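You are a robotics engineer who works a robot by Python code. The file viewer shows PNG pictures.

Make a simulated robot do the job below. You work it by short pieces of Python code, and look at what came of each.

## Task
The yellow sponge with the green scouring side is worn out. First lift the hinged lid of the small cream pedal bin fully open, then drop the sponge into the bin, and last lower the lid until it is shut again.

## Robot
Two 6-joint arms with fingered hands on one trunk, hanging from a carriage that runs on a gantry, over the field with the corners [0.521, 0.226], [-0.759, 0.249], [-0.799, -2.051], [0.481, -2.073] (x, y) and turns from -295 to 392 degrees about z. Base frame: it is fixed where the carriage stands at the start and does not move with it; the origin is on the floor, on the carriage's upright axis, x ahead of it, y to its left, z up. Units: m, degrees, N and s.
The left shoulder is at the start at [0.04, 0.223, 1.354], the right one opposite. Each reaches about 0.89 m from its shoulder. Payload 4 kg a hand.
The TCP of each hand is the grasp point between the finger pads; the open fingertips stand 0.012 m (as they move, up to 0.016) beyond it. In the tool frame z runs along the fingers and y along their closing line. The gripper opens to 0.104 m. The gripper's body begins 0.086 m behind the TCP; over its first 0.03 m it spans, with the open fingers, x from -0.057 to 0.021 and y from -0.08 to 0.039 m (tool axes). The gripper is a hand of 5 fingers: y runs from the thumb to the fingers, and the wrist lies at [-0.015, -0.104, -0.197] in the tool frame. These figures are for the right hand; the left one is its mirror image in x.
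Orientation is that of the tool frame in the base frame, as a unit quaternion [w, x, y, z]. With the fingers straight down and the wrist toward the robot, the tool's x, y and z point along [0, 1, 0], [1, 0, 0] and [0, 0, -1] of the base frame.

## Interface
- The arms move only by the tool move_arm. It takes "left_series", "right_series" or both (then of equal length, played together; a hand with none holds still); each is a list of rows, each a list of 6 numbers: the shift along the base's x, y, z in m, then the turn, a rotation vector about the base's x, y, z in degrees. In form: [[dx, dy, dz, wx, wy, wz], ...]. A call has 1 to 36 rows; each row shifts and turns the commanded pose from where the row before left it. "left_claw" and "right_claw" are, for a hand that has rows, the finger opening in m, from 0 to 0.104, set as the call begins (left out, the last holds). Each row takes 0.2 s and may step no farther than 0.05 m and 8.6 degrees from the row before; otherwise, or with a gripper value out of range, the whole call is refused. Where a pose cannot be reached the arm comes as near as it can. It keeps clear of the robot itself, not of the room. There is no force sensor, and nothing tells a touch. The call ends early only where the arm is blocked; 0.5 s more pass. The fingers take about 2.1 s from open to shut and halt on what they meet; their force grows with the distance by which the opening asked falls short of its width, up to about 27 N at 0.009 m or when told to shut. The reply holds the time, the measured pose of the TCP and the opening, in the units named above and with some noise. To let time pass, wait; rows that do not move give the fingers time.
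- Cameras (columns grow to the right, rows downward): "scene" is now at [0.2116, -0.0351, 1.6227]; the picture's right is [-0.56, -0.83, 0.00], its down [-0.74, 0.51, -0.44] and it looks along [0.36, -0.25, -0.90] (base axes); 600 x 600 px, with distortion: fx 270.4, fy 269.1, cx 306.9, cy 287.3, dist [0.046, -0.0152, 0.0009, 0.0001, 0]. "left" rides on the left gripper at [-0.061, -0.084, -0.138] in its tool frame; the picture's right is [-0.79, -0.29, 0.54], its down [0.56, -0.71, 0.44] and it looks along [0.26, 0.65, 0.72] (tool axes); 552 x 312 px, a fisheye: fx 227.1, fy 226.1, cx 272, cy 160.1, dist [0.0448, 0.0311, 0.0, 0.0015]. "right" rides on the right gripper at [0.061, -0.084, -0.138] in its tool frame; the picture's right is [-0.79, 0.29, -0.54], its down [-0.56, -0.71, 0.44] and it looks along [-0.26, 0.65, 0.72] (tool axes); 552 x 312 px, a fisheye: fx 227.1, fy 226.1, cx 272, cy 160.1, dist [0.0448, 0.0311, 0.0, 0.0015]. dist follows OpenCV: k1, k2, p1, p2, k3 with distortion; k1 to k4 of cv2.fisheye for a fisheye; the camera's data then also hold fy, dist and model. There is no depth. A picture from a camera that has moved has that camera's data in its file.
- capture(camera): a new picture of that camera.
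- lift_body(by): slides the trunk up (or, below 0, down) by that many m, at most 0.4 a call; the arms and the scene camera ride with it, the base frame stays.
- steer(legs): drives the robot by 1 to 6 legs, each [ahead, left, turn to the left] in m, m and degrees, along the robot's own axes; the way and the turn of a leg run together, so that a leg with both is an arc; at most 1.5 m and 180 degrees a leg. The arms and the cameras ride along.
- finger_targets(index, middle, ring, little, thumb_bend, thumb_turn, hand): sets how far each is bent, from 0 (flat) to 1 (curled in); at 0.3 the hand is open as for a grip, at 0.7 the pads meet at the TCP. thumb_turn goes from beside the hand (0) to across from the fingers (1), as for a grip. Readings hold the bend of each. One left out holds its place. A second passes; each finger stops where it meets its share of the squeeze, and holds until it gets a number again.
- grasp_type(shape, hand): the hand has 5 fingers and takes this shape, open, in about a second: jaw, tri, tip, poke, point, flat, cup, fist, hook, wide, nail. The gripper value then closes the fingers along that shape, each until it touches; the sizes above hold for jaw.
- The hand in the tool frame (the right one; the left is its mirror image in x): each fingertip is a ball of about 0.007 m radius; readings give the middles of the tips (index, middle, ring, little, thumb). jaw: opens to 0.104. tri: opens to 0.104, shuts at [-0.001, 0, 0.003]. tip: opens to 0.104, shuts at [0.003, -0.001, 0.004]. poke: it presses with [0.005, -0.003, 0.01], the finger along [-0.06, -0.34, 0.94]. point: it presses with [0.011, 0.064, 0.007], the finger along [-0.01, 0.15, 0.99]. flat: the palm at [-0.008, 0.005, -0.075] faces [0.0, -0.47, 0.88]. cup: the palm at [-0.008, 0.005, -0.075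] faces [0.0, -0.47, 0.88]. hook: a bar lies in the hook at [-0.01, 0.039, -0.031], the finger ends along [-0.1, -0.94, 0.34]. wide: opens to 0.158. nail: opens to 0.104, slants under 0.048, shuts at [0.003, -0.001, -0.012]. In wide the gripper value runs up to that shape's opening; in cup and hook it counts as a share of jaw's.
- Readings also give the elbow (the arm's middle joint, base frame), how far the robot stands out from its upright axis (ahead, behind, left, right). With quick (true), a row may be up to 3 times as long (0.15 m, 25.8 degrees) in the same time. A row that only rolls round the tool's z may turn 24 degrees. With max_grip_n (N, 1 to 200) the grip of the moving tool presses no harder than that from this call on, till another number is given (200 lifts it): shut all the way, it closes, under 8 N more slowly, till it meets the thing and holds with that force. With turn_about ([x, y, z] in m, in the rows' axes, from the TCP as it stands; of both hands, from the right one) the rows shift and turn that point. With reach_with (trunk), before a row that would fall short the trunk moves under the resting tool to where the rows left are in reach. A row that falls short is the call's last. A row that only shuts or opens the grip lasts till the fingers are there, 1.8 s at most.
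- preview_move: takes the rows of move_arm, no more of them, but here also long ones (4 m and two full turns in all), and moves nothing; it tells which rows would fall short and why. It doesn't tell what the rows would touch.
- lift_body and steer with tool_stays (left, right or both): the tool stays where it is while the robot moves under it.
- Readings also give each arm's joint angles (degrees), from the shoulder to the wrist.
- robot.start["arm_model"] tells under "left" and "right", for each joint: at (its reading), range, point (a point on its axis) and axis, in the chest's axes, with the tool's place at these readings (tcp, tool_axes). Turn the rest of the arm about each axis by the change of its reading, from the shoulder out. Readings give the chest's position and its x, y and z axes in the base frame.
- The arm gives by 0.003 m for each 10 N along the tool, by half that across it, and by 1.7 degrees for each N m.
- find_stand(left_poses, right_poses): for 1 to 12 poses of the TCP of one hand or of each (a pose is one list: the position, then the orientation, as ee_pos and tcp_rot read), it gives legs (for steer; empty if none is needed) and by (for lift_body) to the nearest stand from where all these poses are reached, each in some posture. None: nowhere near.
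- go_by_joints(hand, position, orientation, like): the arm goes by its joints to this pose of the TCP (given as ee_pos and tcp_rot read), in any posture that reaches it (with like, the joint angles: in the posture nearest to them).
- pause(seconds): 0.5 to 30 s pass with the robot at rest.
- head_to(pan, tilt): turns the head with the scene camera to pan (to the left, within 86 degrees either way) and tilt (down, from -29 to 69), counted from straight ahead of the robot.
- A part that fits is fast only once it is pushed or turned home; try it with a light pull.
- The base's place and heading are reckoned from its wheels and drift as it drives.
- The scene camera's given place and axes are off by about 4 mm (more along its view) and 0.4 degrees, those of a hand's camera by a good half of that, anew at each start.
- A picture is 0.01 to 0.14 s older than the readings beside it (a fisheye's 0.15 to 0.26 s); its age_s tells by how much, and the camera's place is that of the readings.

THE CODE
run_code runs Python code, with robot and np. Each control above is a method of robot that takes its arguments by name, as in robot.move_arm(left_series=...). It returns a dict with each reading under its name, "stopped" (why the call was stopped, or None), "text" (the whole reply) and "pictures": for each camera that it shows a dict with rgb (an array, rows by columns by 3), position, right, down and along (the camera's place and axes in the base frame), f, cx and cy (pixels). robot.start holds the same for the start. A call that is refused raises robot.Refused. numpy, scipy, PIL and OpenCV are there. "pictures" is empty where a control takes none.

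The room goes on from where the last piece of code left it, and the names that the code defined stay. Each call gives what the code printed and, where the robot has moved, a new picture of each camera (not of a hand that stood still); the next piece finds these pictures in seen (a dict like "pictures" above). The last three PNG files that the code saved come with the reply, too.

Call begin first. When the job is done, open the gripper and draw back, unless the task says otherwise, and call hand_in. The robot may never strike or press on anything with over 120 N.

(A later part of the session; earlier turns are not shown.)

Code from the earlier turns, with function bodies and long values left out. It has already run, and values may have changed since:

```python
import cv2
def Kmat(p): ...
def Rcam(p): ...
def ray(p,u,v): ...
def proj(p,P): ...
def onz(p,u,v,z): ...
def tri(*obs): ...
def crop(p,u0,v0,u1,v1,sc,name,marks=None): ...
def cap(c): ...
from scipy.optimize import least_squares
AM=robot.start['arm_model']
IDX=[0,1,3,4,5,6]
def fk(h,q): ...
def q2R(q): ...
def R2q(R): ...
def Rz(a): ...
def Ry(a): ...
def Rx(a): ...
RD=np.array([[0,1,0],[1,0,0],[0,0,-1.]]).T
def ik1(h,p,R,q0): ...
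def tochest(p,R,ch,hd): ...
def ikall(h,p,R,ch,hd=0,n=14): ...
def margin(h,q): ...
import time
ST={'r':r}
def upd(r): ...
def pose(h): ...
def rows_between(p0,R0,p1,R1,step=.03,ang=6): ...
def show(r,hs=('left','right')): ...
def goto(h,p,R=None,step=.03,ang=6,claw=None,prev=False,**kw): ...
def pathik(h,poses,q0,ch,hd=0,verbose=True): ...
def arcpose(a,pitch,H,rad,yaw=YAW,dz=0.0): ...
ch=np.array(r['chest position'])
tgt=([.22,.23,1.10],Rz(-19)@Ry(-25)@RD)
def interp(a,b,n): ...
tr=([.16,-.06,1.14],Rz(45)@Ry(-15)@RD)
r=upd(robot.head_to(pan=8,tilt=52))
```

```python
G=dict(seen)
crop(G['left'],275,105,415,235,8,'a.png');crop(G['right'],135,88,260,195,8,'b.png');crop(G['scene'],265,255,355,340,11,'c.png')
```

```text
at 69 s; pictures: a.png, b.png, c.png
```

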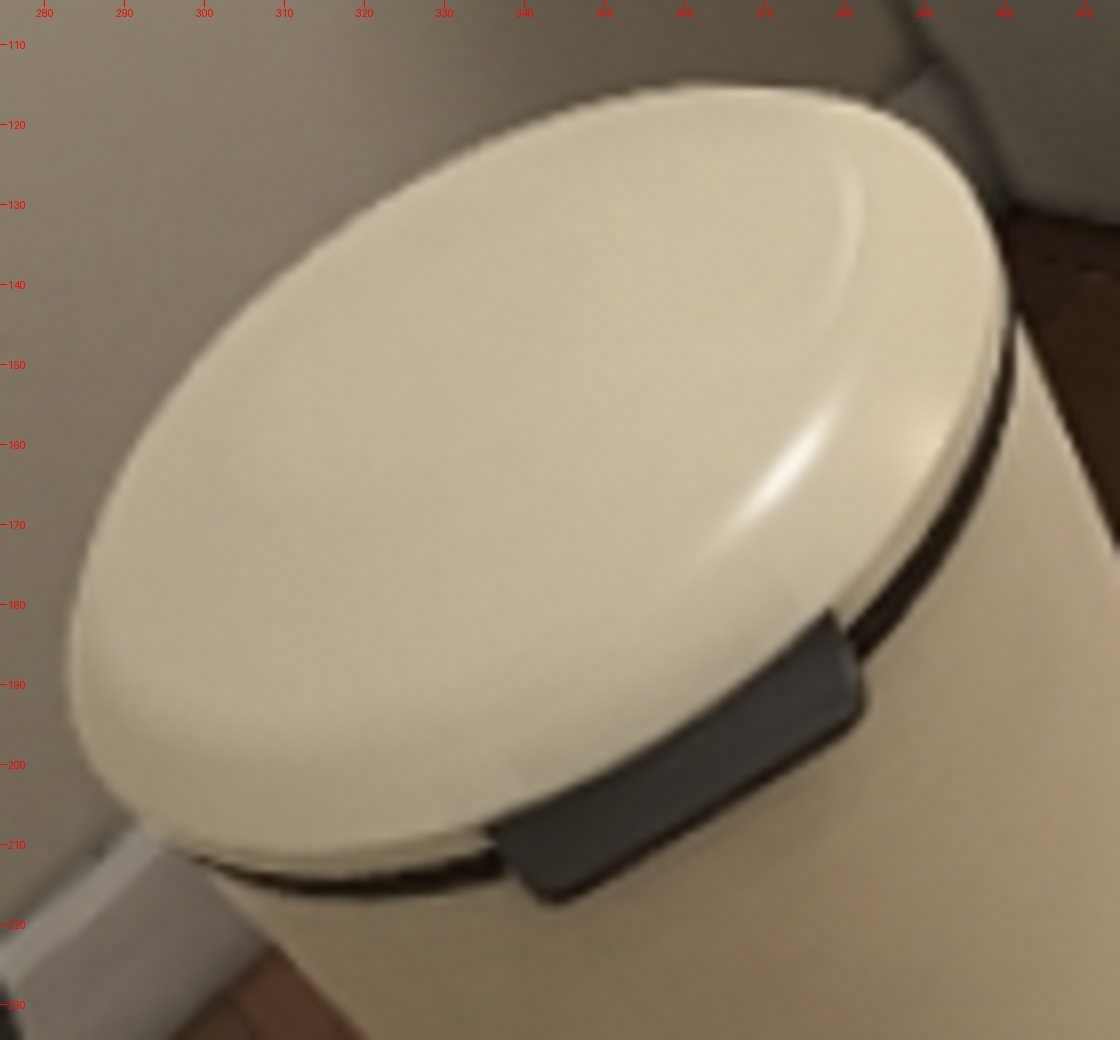

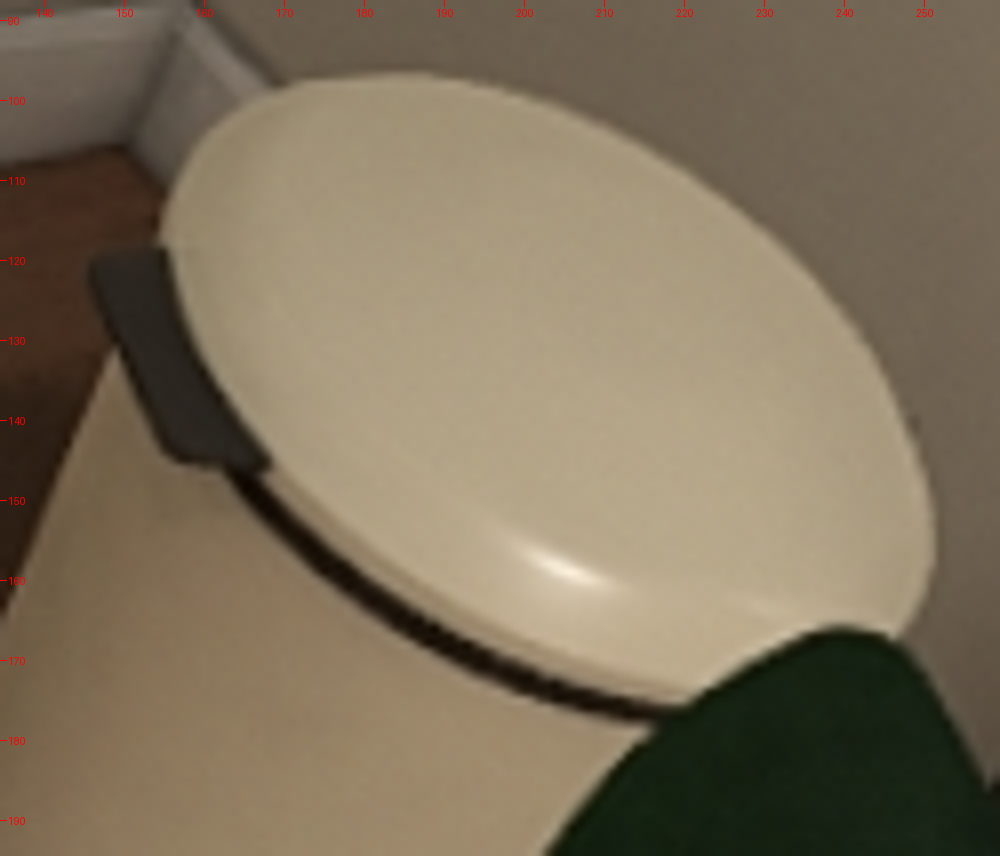

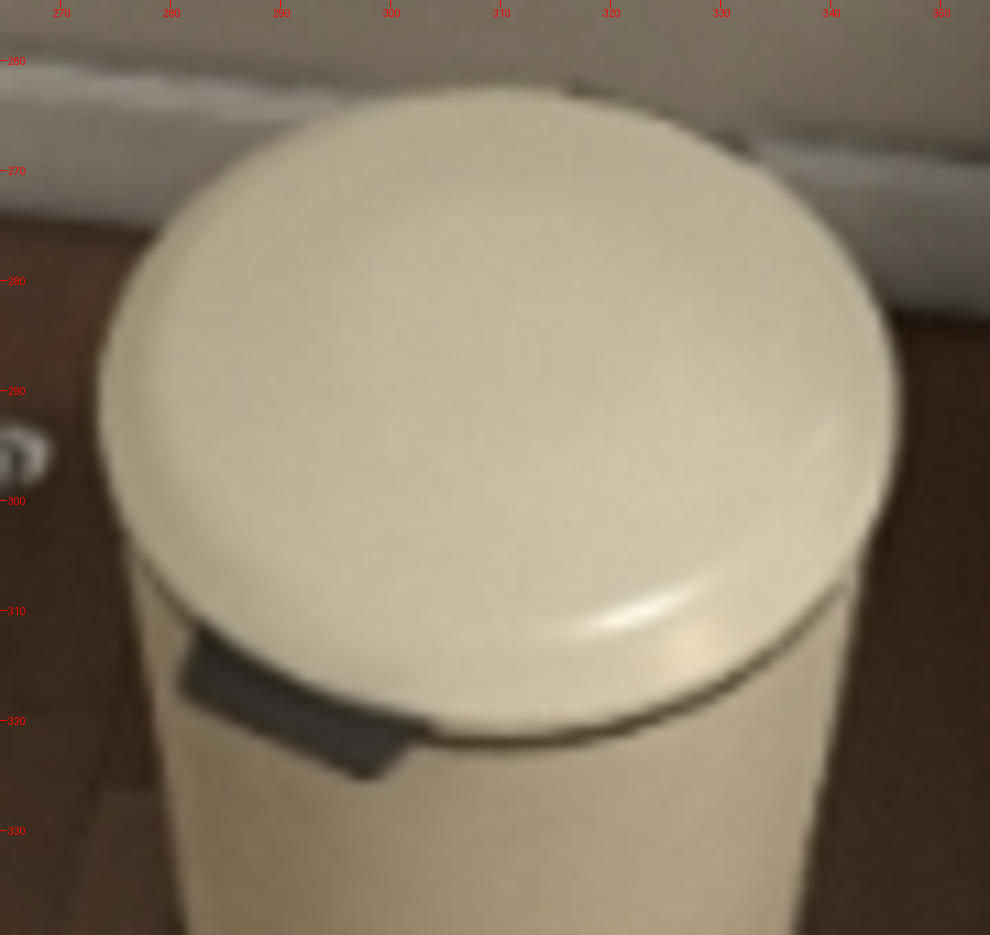

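```python
gl,gr,gs=G['left'],G['right'],G['scene']
T={}
T['inL']=tri((gl,334.5,208),(gr,155.2,118.5),(gs,282.8,311.3))
T['inR']=tri((gl,378.3,180.3),(gr,168.5,145.7),(gs,303.5,320))
T['outL']=tri((gl,342.5,217.3),(gr,145,119.3),(gs,280.3,317.3))
T['outR']=tri((gl,383.7,192),(gr,155.7,144.5),(gs,298,325.7))
for k,v in T.items(): print(k,v)
print(tri((gl,334.5,208),(gr,155.2,118.5)),tri((gl,378.3,180.3),(gr,168.5,145.7)),tri((gl,342.5,217.3),(gr,145,119.3)),tri((gl,383.7,192),(gr,155.7,144.5)))
# lower edge of lid
obs=[(gl,u,v) for u,v in [(300,211.5),(310,213.8),(320,214),(330,212.3),(385,178.3),(390,171.5),(395,163),(399,152),(400.5,143),(283,190),(287,201)]]+[(gr,u,v) for u,v in [(170,152),(180,160.7),(190,166.5),(200,171),(210,174.2),(218,175.6),(251.3,155),(154.5,117)]]+[(gs,u,v) for u,v in [(310,321.3),(320,320.2),(330,316.2),(340,308.5),(278,306.5),(346.3,292),(273.4,291)]]
def f(x): return [np.linalg.norm(onz(p,u,v,x[2])[:2]-x[:2])-x[3] for p,u,v in obs]
o=least_squares(f,[.62,.1,.35,.13]); print(o.x,np.round(o.fun,4))
print('hinge',onz(gs,316,262.5,o.x[2]),onz(gs,332.5,267.5,o.x[2]))
```

```text
inL (array([0.5267, 0.1745, 0.3574]), [0.0031, 0.0027, 0.0011])
inR (array([0.5024, 0.103 , 0.3567]), [0.0028, 0.0031, 0.0003])
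outL (array([0.5018, 0.178 , 0.358 ]), [0.0019, 0.0028, 0.0012])
outR (array([0.4792, 0.1161, 0.3571]), [0.0026, 0.0031, 0.0012])
(array([0.5273, 0.1751, 0.3571]), [0.0029, 0.0029]) (array([0.502 , 0.1031, 0.3569]), [0.003, 0.003]) (array([0.5009, 0.1783, 0.3584]), [0.0023, 0.0023]) (array([0.4787, 0.1155, 0.3572]), [0.0028, 0.0028])
[0.6327 0.0976 0.347  0.1271] [-0.0029 -0.0032 -0.003  -0.0032 -0.0026 -0.0028 -0.0026 -0.0023 -0.0012
  0.0056 -0.0005  0.0064  0.0062  0.004   0.0022  0.0007 -0.0007 -0.0002
  0.004   0.0002 -0.     -0.0015 -0.0014  0.0006 -0.0015 -0.0003]
hinge [0.7645 0.0904 0.347 ] [0.7468 0.027  0.347 ]
at 69 s; pictures: none, as the robot has not moved
```

```python
def fkJ(h,q):
    m=AM[h]; R=np.eye(3); t=np.zeros(3); ps=[];ax=[]
    for i in IDX:
        p=np.array(m['point'][i]); a=np.array(m['axis'][i]); a=a/np.linalg.norm(a)
        ps.append(R@p+t); ax.append(R@a)
        Ri=cv2.Rodrigues(a*np.radians(q[i]-m['at'][i]))[0]
        t=t+R@(p-Ri@p); R=R@Ri
    P=R@np.array(m['tcp'])+t; ps=np.array(ps);ax=np.array(ax)
    return P,R@np.array(m['tool_axes']).T,np.r_[np.cross(ax,P-ps).T,.2*ax.T]
def ikf(h,p,R,q0):
    q=np.array(q0,float); rg=np.array(AM[h]['range'])[IDX]
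    for it in range(40):
        P,RR,J=fkJ(h,q); e=np.r_[p-P,.2*cv2.Rodrigues(R@RR.T)[0][:,0]]
        if np.linalg.norm(e)<2e-4: break
        d=np.degrees(J.T@np.linalg.solve(J@J.T+1e-4*np.eye(6),e)); d*=min(1,15/np.abs(d).max())
        q[IDX]=np.clip(q[IDX]+d,rg[:,0],rg[:,1])
    return q,np.linalg.norm(e),np.linalg.svd(J)[1][-1]
YAW=-19.3; BC=np.array([.633,.0976,.35]); H=BC+Rz(YAW)@[.130,0,0]
def arc(a,pitch,side=0,rad=.271,dz=.005,back=0):
    p=H+Rz(YAW)@Ry(a)@np.array([-rad,0,dz]); R=Rz(YAW)@Ry(-pitch)@RD@Ry(side)
    return p-back*R[:,2],R
def evalstand(ch,hd,side,p0=80,p1=0,q0=[55,-10,0,90,10,-95,0]):
    ps=[arc(a,p0+(p1-p0)*a/105,side) for a in np.linspace(105,0,11)]+[arc(0,p0,side,back=.05)]
    q=q0; m=99; sv=9; qs=[]
    for p,R in ps:
        q,e,s_=ikf('left',*tochest(p,R,ch,hd),q)
        if e>1e-3: return None
        m=min(m,margin('left',q)); sv=min(sv,s_); qs.append(q)
    return m,sv,qs
import itertools
res=[];t=time.time()
for cx,cy,cz,hd,side in itertools.product((0,.06,.12,.18),(-.1,-.04,.02),(.72,.8,.88),(0,-10,-19),(-20,0,20)):
    o=evalstand(np.array([cx,cy,cz]),hd,side)
    if o: res.append((round(o[0]),round(o[1],3),cx,cy,cz,hd,side))
print(time.time()-t,len(res))
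res.sort(key=lambda x:-min(x[0]/15,x[1]/.05))
for x in res[:25]: print(x)
```

```text
10.938589096069336 22
(17, np.float64(0.033), 0.06, -0.1, 0.88, -10, 0)
(8, np.float64(0.03), 0, 0.02, 0.72, -19, -20)
(13, np.float64(0.026), 0, 0.02, 0.8, -19, 0)
(7, np.float64(0.024), 0, -0.1, 0.72, -19, 20)
(7, np.float64(0.032), 0, -0.04, 0.8, -19, 20)
(6, np.float64(0.029), 0, -0.1, 0.72, -10, 20)
(6, np.float64(0.024), 0, 0.02, 0.8, -19, 20)
(6, np.float64(0.02), 0, -0.04, 0.72, -19, 20)
(5, np.float64(0.03), 0.06, -0.04, 0.8, -19, 20)
(14, np.float64(0.014), 0.06, -0.1, 0.8, -10, -20)
(4, np.float64(0.026), 0.06, -0.1, 0.8, -19, 20)
(3, np.float64(0.03), 0, -0.1, 0.8, -19, 20)
(3, np.float64(0.016), 0, 0.02, 0.88, -19, 20)
(3, np.float64(0.017), 0.06, -0.04, 0.88, -10, 20)
(3, np.float64(0.036), 0.12, 0.02, 0.88, 0, -20)
(7, np.float64(0.007), 0, -0.04, 0.8, -10, 20)
(2, np.float64(0.023), 0.12, -0.04, 0.88, 0, -20)
(1, np.float64(0.026), 0.12, 0.02, 0.8, 0, -20)
(18, np.float64(0.0), 0, -0.1, 0.8, -10, 0)
(22, np.float64(0.0), 0, -0.04, 0.88, -19, 0)
(0, np.float64(0.023), 0.06, -0.04, 0.88, -19, 20)
(0, np.float64(0.016), 0.06, 0.02, 0.88, -19, 20)
at 69 s; pictures: none, as the robot has not moved
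```

```python
rs=np.random.RandomState(1); res=[]; t=time.time()
while time.time()-t<70:
    cx,cy,cz,hd=rs.uniform([-.05,-.15,.68,-30],[.25,.1,1.0,10]); side=rs.uniform(-35,35); p0=rs.uniform(70,90); p1=rs.uniform(-15,10)
    br=rs.randint(3); q0=[[55,-10,0,90,10,-95,0],[55,10,0,70,-140,90,150],[55,10,0,70,140,90,-150]][br]
    o=evalstand(np.array([cx,cy,cz]),hd,side,p0,p1,q0)
    if o: res.append((round(o[0]),round(float(o[1]),3),br,*[round(float(v),2) for v in (cx,cy,cz,hd,side,p0,p1)]))
print(len(res)); res.sort(key=lambda x:-min(x[0]/15,x[1]/.05))
for x in res[:30]: print(x)
```

```text
38
(18, 0.041, 0, -0.03, -0.06, 0.8, -19.76, 30.96, 79.44, -2.24)
(11, 0.04, 0, 0.12, -0.04, 0.84, 5.08, -30.77, 88.31, -7.19)
(10, 0.04, 1, 0.12, -0.1, 0.85, 5.78, -13.65, 87.42, 7.72)
(10, 0.03, 0, 0.0, -0.12, 0.74, -5.81, 25.03, 73.46, 5.77)
(9, 0.038, 0, 0.01, 0.01, 0.77, -25.86, 34.38, 89.32, -9.82)
(12, 0.03, 1, 0.04, -0.09, 0.85, -6.34, -30.3, 73.54, 8.14)
(9, 0.029, 0, 0.08, 0.06, 0.92, -22.63, 2.39, 82.22, -6.01)
(10, 0.028, 0, 0.05, -0.05, 0.87, -9.64, 15.35, 81.34, 4.15)
(13, 0.026, 0, -0.03, -0.02, 0.77, -22.97, 17.07, 73.0, 2.97)
(7, 0.025, 0, 0.0, -0.12, 0.84, -11.71, 31.57, 78.46, -2.87)
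(7, 0.031, 1, 0.09, -0.09, 0.91, -9.21, -22.12, 70.91, 9.22)
(7, 0.032, 0, 0.07, 0.04, 0.84, -5.57, -30.1, 71.13, -3.67)
(7, 0.026, 0, 0.03, -0.11, 0.84, -13.67, 27.29, 75.13, 1.2)
(8, 0.022, 0, -0.0, -0.1, 0.72, -22.35, 22.74, 89.01, 0.41)
(6, 0.027, 0, 0.11, -0.08, 0.81, -20.14, 34.89, 87.67, 3.52)
(6, 0.032, 1, 0.25, -0.09, 0.92, 9.66, -10.08, 78.5, 8.28)
(7, 0.019, 1, 0.06, -0.15, 0.92, -10.0, -8.96, 70.42, 9.25)
(5, 0.053, 1, 0.17, -0.01, 0.86, 7.75, -17.48, 74.71, 7.45)
(5, 0.015, 0, -0.03, 0.05, 0.69, -28.92, 1.81, 84.7, -2.36)
(4, 0.034, 0, -0.03, -0.05, 0.87, -23.68, 17.75, 70.04, -2.84)
(3, 0.021, 0, -0.02, 0.02, 0.72, -29.57, 4.01, 88.14, 6.51)
(3, 0.027, 0, 0.11, 0.02, 0.85, -3.33, -26.67, 84.0, -1.54)
(3, 0.063, 1, 0.13, 0.02, 0.81, 7.94, -23.63, 77.99, 6.49)
(11, 0.009, 0, 0.17, -0.11, 0.83, -5.9, -33.7, 75.16, 7.6)
(2, 0.028, 0, 0.18, 0.0, 0.81, -2.11, -34.78, 85.5, 7.41)
(2, 0.028, 0, 0.06, -0.02, 0.83, -18.57, 26.07, 70.94, -5.89)
(2, 0.029, 0, -0.05, -0.14, 0.82, -25.24, 24.74, 79.98, 3.8)
(2, 0.021, 0, 0.07, -0.05, 0.8, -29.04, 16.29, 86.22, 5.02)
(2, 0.039, 0, 0.11, -0.08, 0.92, -28.71, 21.77, 71.82, -3.21)
(1, 0.013, 0, 0.12, -0.12, 0.8, -3.64, 6.68, 80.5, 5.37)
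at 69 s; pictures: none, as the robot has not moved
```

```python
def detail(ch,hd,side,p0,p1,q0=[55,-10,0,90,10,-95,0]):
    ch=np.array(ch); print('==',ch,hd,side,p0,p1); q=q0
    for a in list(np.linspace(105,0,11))+[-1]:
        p,R=arc(a,p0+(p1-p0)*a/105,side) if a>=0 else arc(0,p0,side,back=.05)
        q,e,s_=ikf('left',*tochest(p,R,ch,hd),q); pts=fk('left',q)[2]@Rz(hd).T+ch
        print('%4.0f'%a,q.round(0),'e %.3f sv %.3f m %.0f'%(e,s_,margin('left',q)),pts[3].round(2),pts[5].round(2))
detail([.06,-.1,.88],-10,0,80,0)
detail([-.03,-.06,.8],-20,31,79,-2)
detail([.12,-.04,.84],5,-30,88,-7)
detail([.08,-.06,.84],0,-10,85,0)
detail([.08,-.06,.75],0,0,85,0)
```

```text
== [ 0.06 -0.1   0.88] -10 0 80 0
 105 [ 55.   1.   0.  61.   6. -79.  -9.] e 0.000 sv 0.087 m 24 [0.43 0.07 0.71] [0.73 0.08 0.81]
  94 [ 41.   3.   0.  86.   9. -83.  -8.] e 0.000 sv 0.110 m 26 [0.39 0.09 0.64] [0.66 0.1  0.8 ]
  84 [ 29.   6.   0. 104.  13. -81.  -5.] e 0.000 sv 0.095 m 29 [0.33 0.12 0.6 ] [0.59 0.13 0.78]
  74 [ 16.  11.   0. 118.  17. -72.  -2.] e 0.000 sv 0.083 m 26 [0.27 0.16 0.56] [0.53 0.15 0.75]
  63 [  1.  16.   0. 126.  18. -56.   2.] e 0.000 sv 0.076 m 18 [0.19 0.2  0.55] [0.47 0.17 0.71]
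  52 [-14.  20.   0. 127.  15. -35.   6.] e 0.000 sv 0.079 m 17 [0.11 0.24 0.56] [0.41 0.19 0.65]
  42 [-24.  20.   0. 123.  10. -12.   8.] e 0.000 sv 0.047 m 21 [0.06 0.25 0.57] [0.37 0.21 0.59]
  32 [-29.  17.   0. 112.   1.  12.  14.] e 0.000 sv 0.033 m 32 [0.02 0.24 0.58] [0.34 0.22 0.52]
  21 [-28.  14.   0.  97.  -0.  33.  13.] e 0.000 sv 0.077 m 37 [0.02 0.22 0.57] [0.31 0.23 0.44]
  10 [-22.  11.   0.  77.  -2.  55.  12.] e 0.000 sv 0.076 m 34 [0.05 0.19 0.56] [0.3  0.23 0.37]
   0 [-9.  8.  0. 46. -4. 81. 11.] e 0.000 sv 0.048 m 31 [0.12 0.16 0.54] [0.3  0.23 0.29]
  -1 [-17.   9.   0.  54.  -2.  81.  11.] e 0.000 sv 0.058 m 32 [0.08 0.18 0.55] [0.26 0.24 0.3 ]
== [-0.03 -0.06  0.8 ] -20 31 79 -2
 105 [ 72.   1.   0.  31. -26. -66.  -9.] e 0.000 sv 0.043 m 24 [0.4  0.03 0.72] [ 0.7  -0.02  0.79]
  94 [ 55.   1.   0.  67. -25. -76. -13.] e 0.000 sv 0.095 m 24 [0.37 0.04 0.63] [0.64 0.   0.78]
  84 [ 43.   1.   0.  88. -25. -77. -13.] e 0.000 sv 0.102 m 24 [0.33 0.05 0.57] [0.57 0.03 0.77]
  74 [ 31.   1.   0. 104. -25. -73. -11.] e 0.000 sv 0.095 m 24 [0.28 0.07 0.52] [0.5  0.05 0.74]
  63 [ 18.   1.   0. 115. -27. -65.  -6.] e 0.000 sv 0.087 m 24 [0.21 0.1  0.48] [0.45 0.07 0.69]
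  52 [  4.   2.   0. 121. -32. -51.   4.] e 0.000 sv 0.074 m 23 [0.14 0.13 0.46] [0.39 0.09 0.64]
  42 [ -9.   6.   0. 119. -49. -35.  30.] e 0.000 sv 0.042 m 25 [0.07 0.18 0.46] [0.35 0.1  0.58]
  32 [-19.  15.   0. 110. -85. -31.  80.] e 0.000 sv 0.041 m 34 [0.04 0.25 0.48] [0.32 0.11 0.51]
  21 [ -23.   19.    0.  101. -113.  -38.  116.] e 0.000 sv 0.064 m 42 [0.03 0.27 0.49] [0.3  0.12 0.44]
  10 [ -21.   17.    0.   88. -131.  -50.  138.] e 0.000 sv 0.082 m 33 [0.03 0.26 0.48] [0.29 0.13 0.36]
   0 [ -15.   14.    0.   69. -142.  -66.  154.] e 0.000 sv 0.080 m 18 [0.06 0.23 0.47] [0.29 0.12 0.29]
  -1 [ -22.   12.    0.   76. -143.  -67.  152.] e 0.000 sv 0.086 m 20 [0.01 0.23 0.48] [0.24 0.11 0.29]
== [ 0.12 -0.04  0.84] 5 -30 88 -7
 105 [ 68. -13.   0.  41.  26. -83.   1.] e 0.000 sv 0.043 m 10 [0.47 0.14 0.74] [0.78 0.16 0.79]
  94 [ 51. -12.   0.  76.  27. -92.   2.] e 0.000 sv 0.098 m 11 [0.42 0.14 0.65] [0.71 0.19 0.78]
  84 [ 38. -11.   0.  97.  31. -92.   0.] e 0.000 sv 0.101 m 12 [0.38 0.14 0.59] [0.64 0.21 0.76]
  74 [ 26.  -7.   0. 112.  38. -88.  -2.] e 0.000 sv 0.089 m 16 [0.32 0.16 0.55] [0.58 0.24 0.73]
  63 [ 14.  -1.   0. 122.  47. -77.  -7.] e 0.000 sv 0.080 m 22 [0.25 0.19 0.51] [0.52 0.26 0.68]
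  52 [  1.   7.   0. 127.  60. -60. -16.] e 0.000 sv 0.071 m 17 [0.17 0.23 0.5 ] [0.47 0.27 0.62]
  42 [-10.  17.   0. 126.  81. -43. -35.] e 0.000 sv 0.053 m 18 [0.11 0.28 0.51] [0.42 0.29 0.56]
  32 [-15.  25.   0. 116. 118. -37. -73.] e 0.000 sv 0.044 m 28 [0.08 0.32 0.53] [0.39 0.3  0.49]
  21 [ -15.   24.    0.   99.  143.  -51. -103.] e 0.000 sv 0.075 m 21 [0.08 0.32 0.53] [0.38 0.31 0.41]
  10 [  -9.   19.    0.   78.  150.  -71. -119.] e 0.000 sv 0.076 m 14 [0.11 0.3  0.51] [0.37 0.31 0.33]
   0 [   4.   14.    0.   45.  150.  -96. -133.] e 0.000 sv 0.044 m 14 [0.19 0.28 0.51] [0.38 0.3  0.26]
  -1 [   0.   19.    0.   47.  154.  -99. -132.] e 0.000 sv 0.048 m 10 [0.16 0.3  0.51] [0.35 0.34 0.26]
== [ 0.08 -0.06  0.84] 0 -10 85 0
 105 [ 64. -11.   0.  49.  10. -78.  -6.] e 0.000 sv 0.064 m 12 [0.44 0.1  0.72] [0.74 0.11 0.8 ]
  94 [ 49. -11.   0.  79.  10. -85.  -8.] e 0.000 sv 0.110 m 12 [0.4  0.1  0.64] [0.67 0.14 0.79]
  84 [ 37. -11.   0.  99.  13. -86. -10.] e 0.000 sv 0.100 m 12 [0.35 0.1  0.59] [0.6  0.16 0.77]
  74 [ 26.  -8.   0. 114.  18. -82. -11.] e 0.000 sv 0.087 m 15 [0.29 0.11 0.55] [0.54 0.18 0.74]
  63 [ 12.  -4.   0. 125.  25. -71. -13.] e 0.000 sv 0.078 m 19 [0.22 0.14 0.51] [0.48 0.2  0.69]
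  52 [ -1.   2.   0. 130.  35. -54. -17.] e 0.000 sv 0.073 m 14 [0.14 0.18 0.5 ] [0.43 0.22 0.64]
  42 [-14.  10.   0. 130.  49. -34. -28.] e 0.000 sv 0.059 m 14 [0.07 0.22 0.5 ] [0.38 0.24 0.57]
  32 [-21.  22.   0. 125.  96. -15. -68.] e 0.000 sv 0.016 m 19 [0.03 0.29 0.53] [0.35 0.25 0.5 ]
  21 [ -21.   27.    0.  103.  164.  -32. -133.] e 0.000 sv 0.068 m 0 [0.04 0.32 0.54] [0.33 0.26 0.43]
  10 [ -16.   21.    0.   84.  164.  -55. -142.] e 0.016 sv 0.080 m 0 [0.06 0.29 0.52] [0.32 0.26 0.34]
   0 [  -5.   16.    0.   56.  164.  -79. -148.] e 0.014 sv 0.057 m 0 [0.12 0.26 0.51] [0.33 0.26 0.27]
  -1 [ -12.   20.    0.   60.  164.  -81. -148.] e 0.037 sv 0.063 m 0 [0.08 0.28 0.52] [0.28 0.29 0.27]
== [ 0.08 -0.06  0.75] 0 0 85 0
 105 [ 72. -15.   0.  50.  -1. -85.  -7.] e 0.000 sv 0.067 m 8 [0.45 0.07 0.67] [0.73 0.08 0.81]
  94 [ 58. -16.   0.  79.  -2. -93. -10.] e 0.000 sv 0.111 m 7 [0.42 0.07 0.6 ] [0.66 0.1  0.8 ]
  84 [ 47. -17.   0.  99.  -1. -94. -13.] e 0.000 sv 0.096 m 6 [0.38 0.06 0.55] [0.59 0.13 0.78]
  74 [ 36. -17.   0. 116.   1. -93. -16.] e 0.000 sv 0.080 m 6 [0.34 0.06 0.5 ] [0.52 0.15 0.74]
  63 [ 24. -16.   0. 130.   7. -86. -19.] e 0.000 sv 0.068 m 7 [0.28 0.07 0.46] [0.46 0.17 0.7 ]
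  52 [  9. -12.   0. 139.  15. -73. -20.] e 0.000 sv 0.061 m 5 [0.2  0.09 0.42] [0.41 0.19 0.64]
  42 [ -7.  -5.   0. 142.  25. -52. -23.] e 0.000 sv 0.062 m 2 [0.11 0.13 0.41] [0.37 0.21 0.58]
  32 [-20.   3.   0. 139.  42. -27. -33.] e 0.000 sv 0.059 m 5 [0.03 0.18 0.42] [0.33 0.22 0.51]
  21 [-28.  21.   0. 134. 101.  -4. -81.] e 0.007 sv 0.001 m 10 [-0.    0.29  0.45] [0.31 0.22 0.44]
  10 [-29.  17.   0. 131. 101.  -5. -85.] e 0.052 sv 0.007 m 13 [-0.01  0.26  0.45] [0.3  0.21 0.41]
   0 [-29.  14.   0. 126. 101.  -7. -88.] e 0.094 sv 0.004 m 18 [-0.01  0.25  0.44] [0.3  0.21 0.39]
  -1 [-38.  20.   0. 132. 103.   0. -87.] e 0.107 sv 0.004 m 12 [-0.06  0.28  0.48] [0.25 0.22 0.4 ]
at 69 s; pictures: none, as the robot has not moved
```

```python
rs=np.random.RandomState(2); res=[]; t=time.time()
while time.time()-t<45:
    cx,cy,cz,hd=rs.uniform([.05,-.05,.76,-10],[.2,.06,.95,10]); side=rs.uniform(-30,-18); p0=rs.uniform(78,90); p1=rs.uniform(-12,5)
    o=evalstand(np.array([cx,cy,cz]),hd,side,p0,p1,[65,-10,0,50,25,-85,0])
    if o and max(q[5] for q in o[2])<-15: res.append((round(o[0]),round(float(o[1]),3),*[round(float(v),2) for v in (cx,cy,cz,hd,side,p0,p1)]))
print(len(res)); res.sort(key=lambda x:-min(x[0]/12,x[1]/.04))
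for x in res[:25]: print(x)
```

```text
236
(9, 0.038, 0.11, -0.0, 0.86, 0.51, -29.49, 79.97, -4.35)
(9, 0.041, 0.12, 0.01, 0.88, 0.47, -29.49, 79.1, -4.72)
(10, 0.027, 0.08, -0.03, 0.8, 5.53, -29.0, 83.58, 3.2)
(8, 0.034, 0.16, -0.01, 0.89, 1.28, -27.5, 84.56, -3.91)
(8, 0.035, 0.13, 0.02, 0.87, -1.44, -28.31, 82.94, -8.15)
(8, 0.035, 0.13, -0.01, 0.87, -0.31, -28.89, 78.46, 3.2)
(8, 0.037, 0.13, 0.0, 0.86, 1.12, -27.56, 86.07, 1.33)
(8, 0.028, 0.07, 0.06, 0.86, -3.73, -26.57, 84.39, 0.1)
(8, 0.038, 0.11, -0.03, 0.83, 4.54, -26.71, 85.41, -3.84)
(8, 0.027, 0.17, -0.03, 0.89, 3.92, -29.98, 84.43, 3.26)
(10, 0.025, 0.11, -0.04, 0.88, 4.73, -27.75, 78.15, -7.79)
(7, 0.033, 0.14, -0.04, 0.9, 3.9, -20.26, 79.25, -4.15)
(7, 0.025, 0.17, -0.04, 0.88, 0.39, -28.39, 86.58, 1.04)
(7, 0.028, 0.08, -0.01, 0.88, 4.95, -24.21, 78.32, 2.83)
(7, 0.033, 0.09, 0.01, 0.88, -2.3, -25.18, 83.7, -4.54)
(7, 0.035, 0.18, -0.02, 0.91, -2.45, -29.61, 79.43, -10.11)
(7, 0.04, 0.14, -0.04, 0.83, 4.23, -29.15, 89.51, 2.72)
(7, 0.037, 0.11, -0.03, 0.83, 5.52, -23.08, 85.57, -1.03)
(7, 0.04, 0.11, 0.04, 0.87, -1.41, -29.2, 86.29, -6.04)
(7, 0.03, 0.11, -0.01, 0.88, -1.94, -27.16, 85.4, 0.9)
(7, 0.039, 0.1, -0.04, 0.81, 4.51, -27.53, 81.16, 0.66)
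(7, 0.037, 0.11, -0.02, 0.78, 4.39, -27.19, 78.34, -2.93)
(7, 0.034, 0.11, -0.05, 0.85, 2.36, -25.85, 88.23, 4.77)
(7, 0.032, 0.11, 0.02, 0.88, -2.83, -26.5, 81.42, -0.03)
(7, 0.029, 0.08, 0.0, 0.87, 2.59, -22.45, 84.06, 3.28)
at 69 s; pictures: none, as the robot has not moved
```

```python
r=ST['r']; ch=np.array(r['chest position']); CH=np.array([.12,0.0,.86])
park=(np.array([.39,-.11,.44]),Rz(28)@Ry(-22)@RD)
tr=(park[0]-CH+ch,park[1])
pathik('right',interp(pose('right'),tr,6),r['right_joint angles'],ch,0)
goto('right',*tr,prev=True)
print('drop poses'); 
o=pathik('right',interp(park,([.45,-.05,.52],Rz(50)@Ry(-20)@RD),4)+interp(([.45,-.05,.52],Rz(50)@Ry(-20)@RD),([.60,.10,.45],Rz(55)@Ry(-20)@RD),5),[-25,10,0,120,-130,40,130],CH,1)
```

```text
[ 0.334 -0.079  0.54 ] [  10.    3.    0.  127. -163.   82.  170.] err 0.0000 m 1 elb [-0.04 -0.21  0.48] wr [ 0.18 -0.14  0.69]
[ 0.287 -0.079  0.51 ] [  -0.    5.    0.  132. -160.   76.  169.] err 0.0000 m 3 elb [-0.1  -0.23  0.47] wr [ 0.14 -0.15  0.66]
[ 0.24 -0.08  0.48] [ -11.    8.    0.  135. -157.   68.  167.] err 0.0000 m 5 elb [-0.17 -0.24  0.47] wr [ 0.09 -0.16  0.63]
[ 0.194 -0.08   0.45 ] [ -23.   11.    0.  137. -154.   57.  164.] err 0.0000 m 7 elb [-0.23 -0.26  0.49] wr [ 0.05 -0.16  0.6 ]
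[ 0.147 -0.08   0.42 ] [ -34.   13.    0.  136. -149.   46.  157.] err 0.0000 m 8 elb [-0.29 -0.27  0.51] wr [ 0.   -0.17  0.56]
[ 0.1   -0.081  0.39 ] [ -44.   12.    0.  132. -139.   34.  142.] err 0.0000 m 12 elb [-0.34 -0.26  0.55] wr [-0.04 -0.17  0.53]
every row is in reach
right fingertips at the last pose, as now bent (base frame): [[0.102, -0.074, 0.385], [0.109, -0.088, 0.384], [0.117, -0.102, 0.389], [0.12, -0.12, 0.4], [0.074, -0.096, 0.373]]
drop poses
[ 0.39 -0.11  0.44] [ -45.   13.    0.  132. -141.   32.  145.] err 0.0000 m 12 elb [-0.05 -0.3   0.6 ] wr [ 0.25 -0.2   0.58]
[ 0.41  -0.09   0.467] [ -37.   12.    0.  135. -139.   46.  143.] err 0.0000 m 9 elb [-0.01 -0.3   0.57] wr [ 0.28 -0.2   0.61]
[ 0.43  -0.07   0.493] [ -28.   10.    0.  135. -137.   59.  141.] err 0.0000 m 9 elb [ 0.03 -0.28  0.55] wr [ 0.32 -0.19  0.64]
[ 0.45 -0.05  0.52] [ -18.    6.    0.  135. -136.   73.  139.] err 0.0000 m 9 elb [ 0.09 -0.26  0.53] wr [ 0.36 -0.19  0.67]
[ 0.45 -0.05  0.52] [ -18.    6.    0.  135. -136.   73.  139.] err 0.0000 m 9 elb [ 0.09 -0.26  0.53] wr [ 0.36 -0.19  0.67]
[ 0.488 -0.013  0.503] [ -13.   -7.    0.  126. -142.   76.  129.] err 0.0000 m 16 elb [ 0.11 -0.18  0.52] wr [ 0.4  -0.15  0.65]
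[0.525 0.025 0.485] [  -9.  -15.    0.  117. -148.   75.  123.] err 0.0000 m 8 elb [ 0.14 -0.14  0.53] wr [ 0.44 -0.12  0.63]
[0.562 0.063 0.468] [  -3.  -19.    0.  106. -151.   71.  119.] err 0.0000 m 4 elb [ 0.18 -0.11  0.53] wr [ 0.48 -0.08  0.62]
[0.6  0.1  0.45] [   4.  -22.    0.   94. -153.   66.  117.] err 0.0000 m 1 elb [ 0.21 -0.09  0.54] wr [ 0.52 -0.04  0.6 ]
at 69 s; pictures: scene
```

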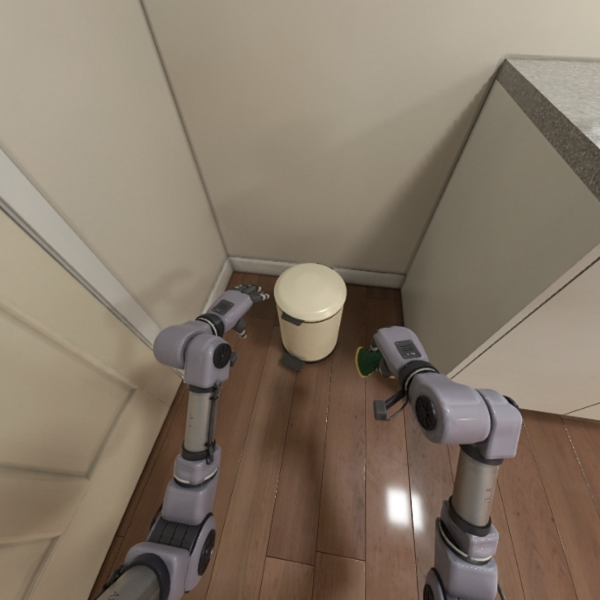

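```python
r=goto('right',*tr)
r=upd(robot.lift_body(by=0.05))
r=upd(robot.steer(legs=[[0.288,-0.024,1.8]])); show(r)
r=upd(robot.head_to(pan=12,tilt=62))
```

```text
t 71.5 stopped None chest [-0.1691, 0.0292, 0.8097] [-0.1694, 0.0325, -0.7]
  right [0.1027, -0.0813, 0.3894] [0.098, 0.509, 0.839, 0.162] gap 0.0072 q [-43.3, 10.7, 0.0, 131.0, -139.2, 34.9, 140.5] elb [-0.3434, -0.2578, 0.5427]
t 75.1 stopped None chest [0.1153, 0.0058, 0.8592] [0.1174, 0.0065, 1.2]
  left [0.6984, 0.2199, 0.5498] [0.176, 0.786, 0.579, 0.129] gap 0.1036 q [13.5, -2.0, 0.0, 114.8, 15.9, -68.6, -16.3] elb [0.2626, 0.2192, 0.5325]
  right [0.3903, -0.096, 0.4391] [0.095, 0.495, 0.848, 0.164] gap 0.0072 q [-43.4, 10.8, 0.0, 131.2, -139.3, 34.9, 140.7] elb [-0.0492, -0.2833, 0.5941]
at 76 s; pictures: scene, right, left
```

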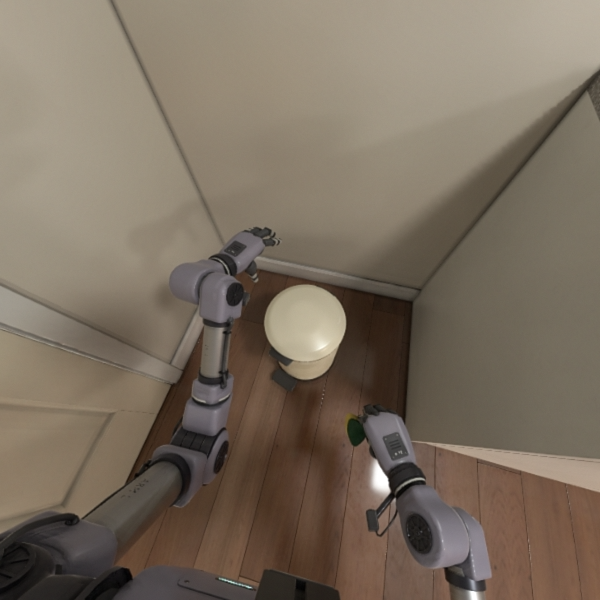

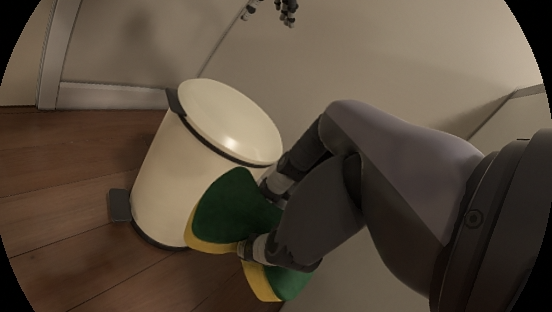

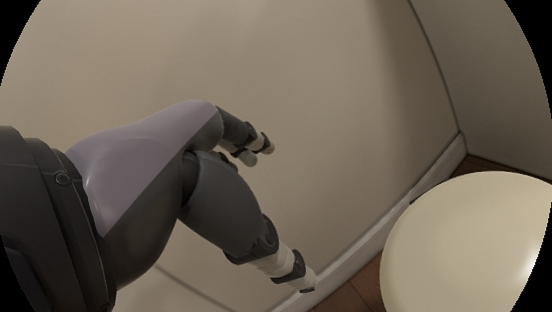

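```python
Hh=dict(seen); r=ST['r']; CH=np.array(r['chest position']); HD=r['robot x, y, heading'][2]
tg=([.82,.18,.52],Rz(-5)@Ry(3)@RD)
pathik('left',interp(pose('left'),tg,5),r['left_joint angles'],CH,HD)
rr=goto('left',*tg,prev=True)
if 'every row' in rr['text']: r=goto('left',*tg)
```

```text
[0.698 0.22  0.55 ] [ 14.  -2.   0. 115.  16. -69. -16.] err 0.0000 m 21 elb [0.26 0.22 0.53] wr [0.53 0.29 0.68]
[0.728 0.21  0.542] [ 21.  -7.   0. 105.   8. -73. -14.] err 0.0000 m 16 elb [0.3  0.19 0.55] wr [0.58 0.27 0.7 ]
[0.759 0.2   0.535] [ 29.  -9.   0.  93.   1. -75. -11.] err 0.0000 m 14 elb [0.34 0.18 0.58] wr [0.62 0.24 0.71]
[0.789 0.19  0.527] [ 38. -11.   0.  79.  -4. -76.  -6.] err 0.0000 m 12 elb [0.38 0.17 0.61] wr [0.68 0.22 0.72]
[0.82 0.18 0.52] [ 48. -11.   0.  60.  -8. -74.  -0.] err 0.0000 m 12 elb [0.42 0.17 0.65] wr [0.73 0.2  0.72]
every row is in reach
left fingertips at the last pose, as now bent (base frame): [[0.876, 0.165, 0.514], [0.879, 0.186, 0.513], [0.881, 0.206, 0.517], [0.88, 0.231, 0.535], [0.761, 0.186, 0.521]]
t 78.0 stopped None chest [0.1146, 0.0057, 0.8607] [0.1177, 0.0065, 1.2]
  left [0.819, 0.1819, 0.5189] [-0.021, 0.738, 0.674, -0.019] gap 0.1036 q [47.4, -10.9, 0.0, 60.7, -7.5, -74.7, -0.6] elb [0.4243, 0.1697, 0.6541]
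at 78 s; pictures: scene, left
```

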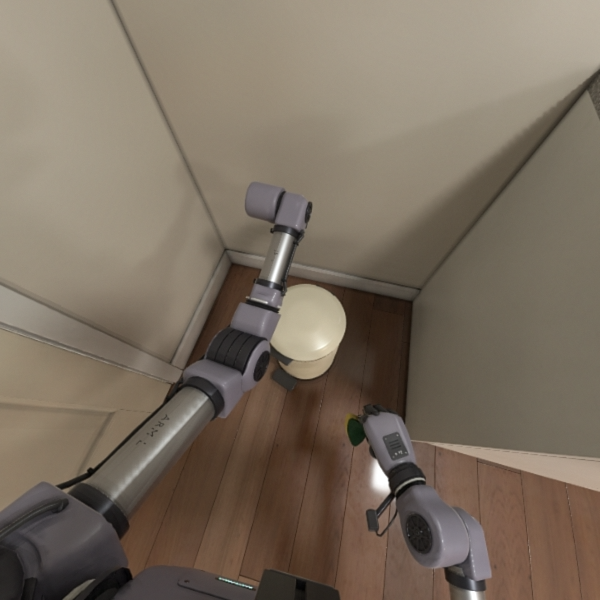

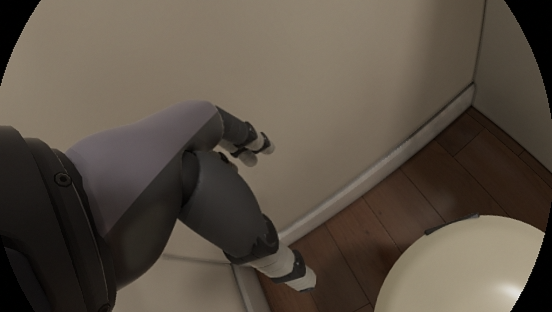

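```python
I1=seen['left']
tg=([.845,.20,.47],Rz(-8)@Ry(10)@RD)
pathik('left',interp(pose('left'),tg,3),r['left_joint angles'],CH,HD)
rr=goto('left',*tg,prev=True)
if 'every row' in rr['text']: r=goto('left',*tg)
I2=cap('left')
import copy
def bright(p,g=.6):
    p=dict(p); p['rgb']=((p['rgb']/255.)**g*255).astype(np.uint8); return p
crop(bright(I1),405,195,505,255,10,'a.png'); crop(bright(I2),400,170,552,280,7,'b.png')
```

```text
[0.819 0.182 0.519] [ 48. -11.   0.  60.  -7. -75.  -1.] err 0.0000 m 12 elb [0.42 0.17 0.65] wr [0.73 0.21 0.72]
[0.832 0.191 0.494] [ 53.  -9.   0.  48.  -5. -70.  -2.] err 0.0000 m 14 elb [0.44 0.18 0.68] wr [0.75 0.21 0.7 ]
[0.845 0.2   0.47 ] [ 62.  -7.   0.  25.  -2. -60.  -3.] err 0.0000 m 16 elb [0.47 0.19 0.73] wr [0.78 0.22 0.68]
every row is in reach
left fingertips at the last pose, as now bent (base frame): [[0.9, 0.18, 0.458], [0.904, 0.201, 0.457], [0.907, 0.222, 0.461], [0.91, 0.246, 0.479], [0.788, 0.207, 0.479]]
t 78.9 stopped None chest [0.1153, 0.0071, 0.8594] [0.1177, 0.0065, 1.2]
  left [0.8463, 0.1986, 0.4704] [-0.064, 0.751, 0.655, -0.057] gap 0.1036 q [62.0, -7.3, 0.0, 25.6, -2.3, -60.6, -2.6] elb [0.4645, 0.1929, 0.7265]
at 79 s; pictures: scene, left, a.png, b.png
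```

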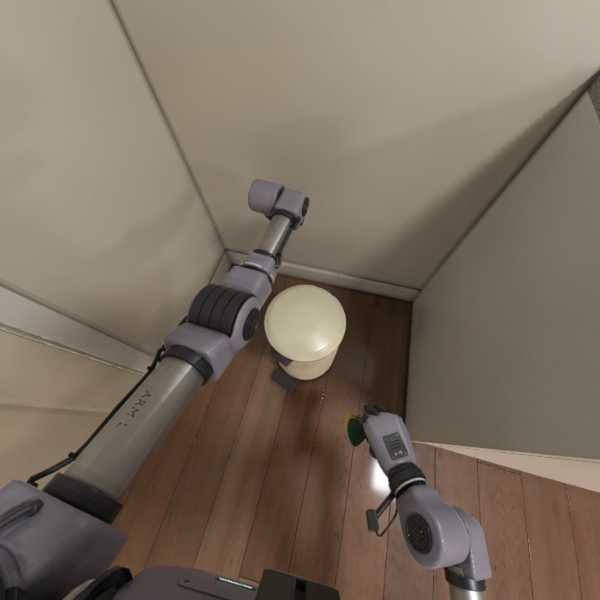

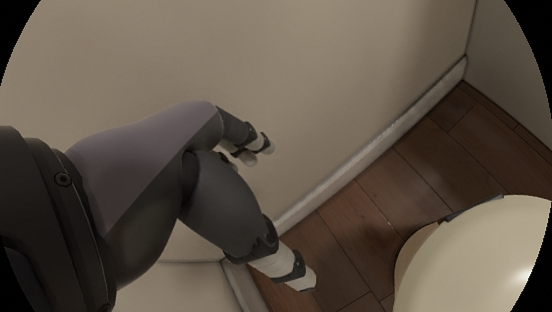

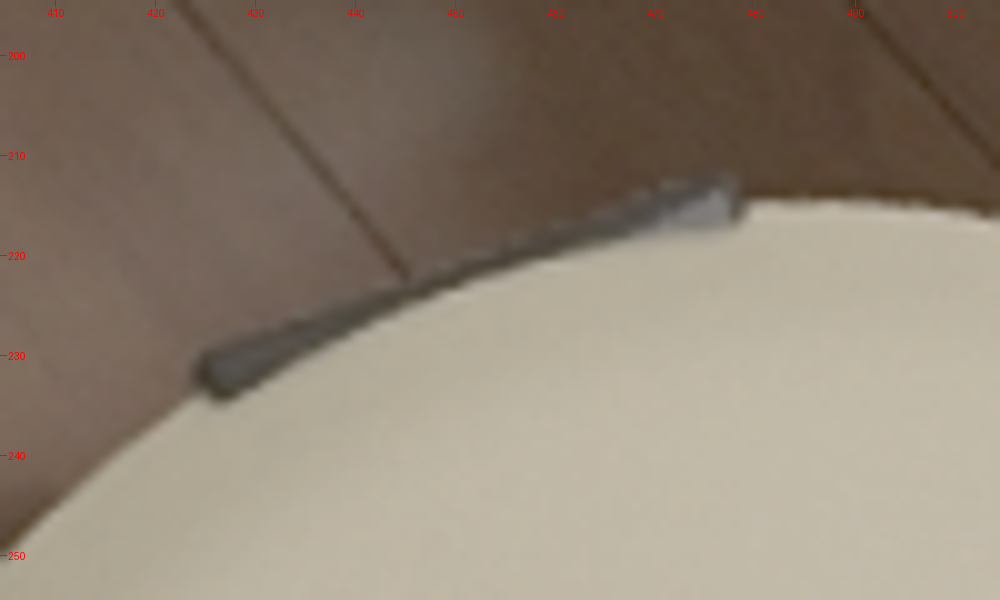

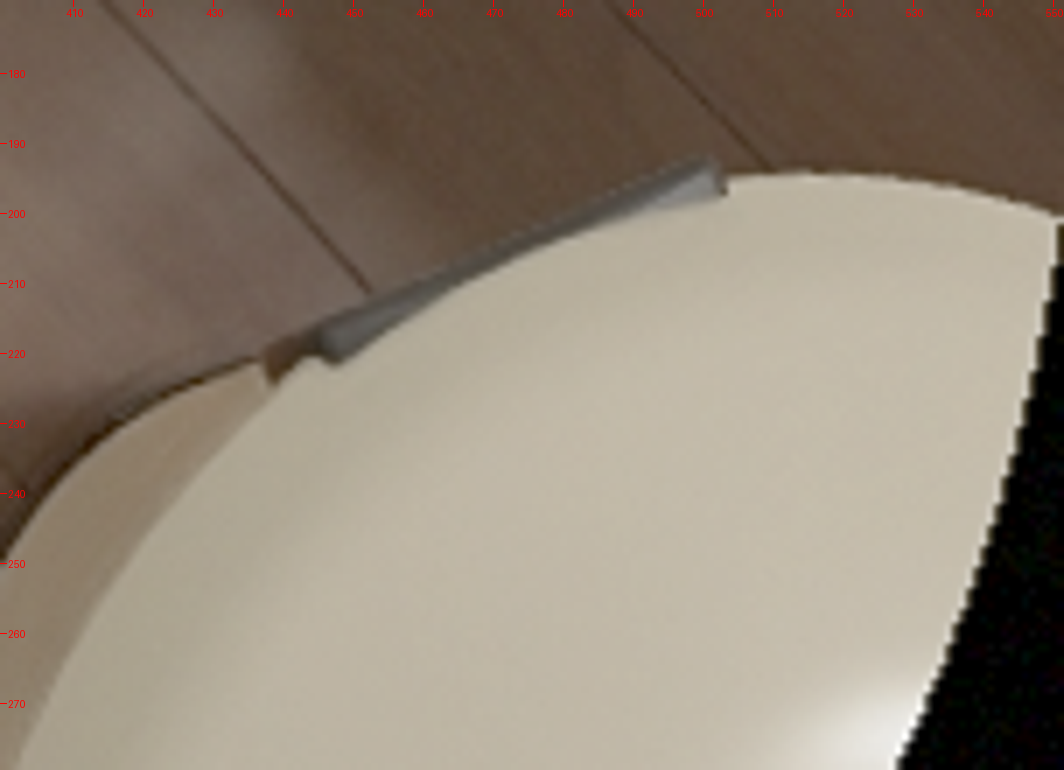

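```python
hl=tri((I1,425.5,232.3),(I2,446.5,218.8)); hr=tri((I1,477.8,214.5),(I2,501.8,195))
print(hl,hr)
for z in (.345,.35,.355):
    print(z,onz(I1,425.5,232.3,z),onz(I2,446.5,218.8,z),onz(I1,477.8,214.5,z),onz(I2,501.8,195,z))
SIDE=-27
pre=arc(0,83,SIDE,back=.06)
way=[pose('left'),([.74,.22,.55],Rz(-19)@Ry(-15)@RD),([.55,.24,.52],Rz(-40)@Ry(-40)@RD),([.45,.21,.42],arc(0,68,SIDE)[1]),pre]
q=r['left_joint angles']
for a,b in zip(way[:-1],way[1:]):
    q=pathik('left',interp(a,b,5)[1:],q,CH,HD)[-1][0]
```

```text
(array([0.7528, 0.0834, 0.3212]), [0.0009, 0.0009]) (array([0.7264, 0.0129, 0.3205]), [0.0011, 0.0011])
0.345 [0.7512 0.0872 0.345 ] [0.7554 0.0876 0.345 ] [0.7265 0.0219 0.345 ] [0.7313 0.0228 0.345 ]
0.35 [0.751  0.0878 0.35  ] [0.7559 0.0887 0.35  ] [0.7267 0.0236 0.35  ] [0.7322 0.025  0.35  ]
0.355 [0.7508 0.0884 0.355 ] [0.7563 0.0897 0.355 ] [0.7268 0.0252 0.355 ] [0.733  0.0273 0.355 ]
[0.82  0.204 0.49 ] [ 47.  -7.   0.  57.  -0. -72.  -8.] err 0.0000 m 16 elb [0.42 0.19 0.65] wr [0.73 0.24 0.69]
[0.793 0.209 0.51 ] [ 39.  -6.   0.  76.   3. -76. -12.] err 0.0000 m 17 elb [0.39 0.2  0.61] wr [0.69 0.25 0.7 ]
[0.767 0.215 0.53 ] [ 32.  -5.   0.  90.   8. -78. -15.] err 0.0000 m 18 elb [0.36 0.2  0.58] wr [0.64 0.27 0.71]
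[0.74 0.22 0.55] [ 26.  -3.   0. 101.  13. -78. -17.] err 0.0000 m 20 elb [0.33 0.22 0.56] wr [0.6  0.28 0.71]
[0.692 0.225 0.542] [ 16.   3.   0. 113.  25. -74. -18.] err 0.0000 m 26 elb [0.27 0.25 0.54] wr [0.55 0.31 0.69]
[0.645 0.23  0.535] [  4.  12.   0. 122.  38. -65. -20.] err 0.0000 m 22 elb [0.21 0.3  0.53] wr [0.49 0.34 0.66]
[0.598 0.235 0.528] [ -7.  24.   0. 127.  52. -50. -23.] err 0.0000 m 17 elb [0.14 0.37 0.54] wr [0.45 0.36 0.63]
[0.55 0.24 0.52] [-19.  38.   0. 130.  71. -31. -34.] err 0.0000 m 14 elb [0.08 0.44 0.6 ] wr [0.4  0.38 0.6 ]
[0.525 0.232 0.495] [-25.  44.   0. 125. 106. -20. -65.] err 0.0000 m 19 elb [0.07 0.47 0.62] wr [0.37 0.39 0.55]
[0.5   0.225 0.47 ] [ -26.   43.    0.  114.  148.  -28. -106.] err 0.0000 m 16 elb [0.06 0.46 0.62] wr [0.35 0.39 0.5 ]
[0.475 0.218 0.445] [ -27.   37.    0.  104.  157.  -42. -118.] err 0.0000 m 7 elb [0.05 0.43 0.6 ] wr [0.32 0.38 0.44]
[0.45 0.21 0.42] [ -26.   30.    0.   92.  160.  -57. -124.] err 0.0000 m 4 elb [0.05 0.4  0.58] wr [0.3  0.37 0.39]
[0.452 0.204 0.405] [ -22.   26.    0.   86.  159.  -64. -126.] err 0.0000 m 5 elb [0.06 0.38 0.56] wr [0.3  0.37 0.36]
[0.454 0.199 0.391] [ -19.   23.    0.   78.  158.  -71. -129.] err 0.0000 m 6 elb [0.08 0.36 0.55] wr [0.31 0.36 0.33]
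[0.457 0.193 0.376] [ -14.   20.    0.   69.  157.  -79. -132.] err 0.0000 m 7 elb [0.1  0.35 0.54] wr [0.32 0.35 0.31]
[0.459 0.187 0.362] [  -9.   17.    0.   58.  156.  -88. -136.] err 0.0000 m 8 elb [0.13 0.33 0.53] wr [0.32 0.34 0.28]
at 79 s; pictures: none, as the robot has not moved
```

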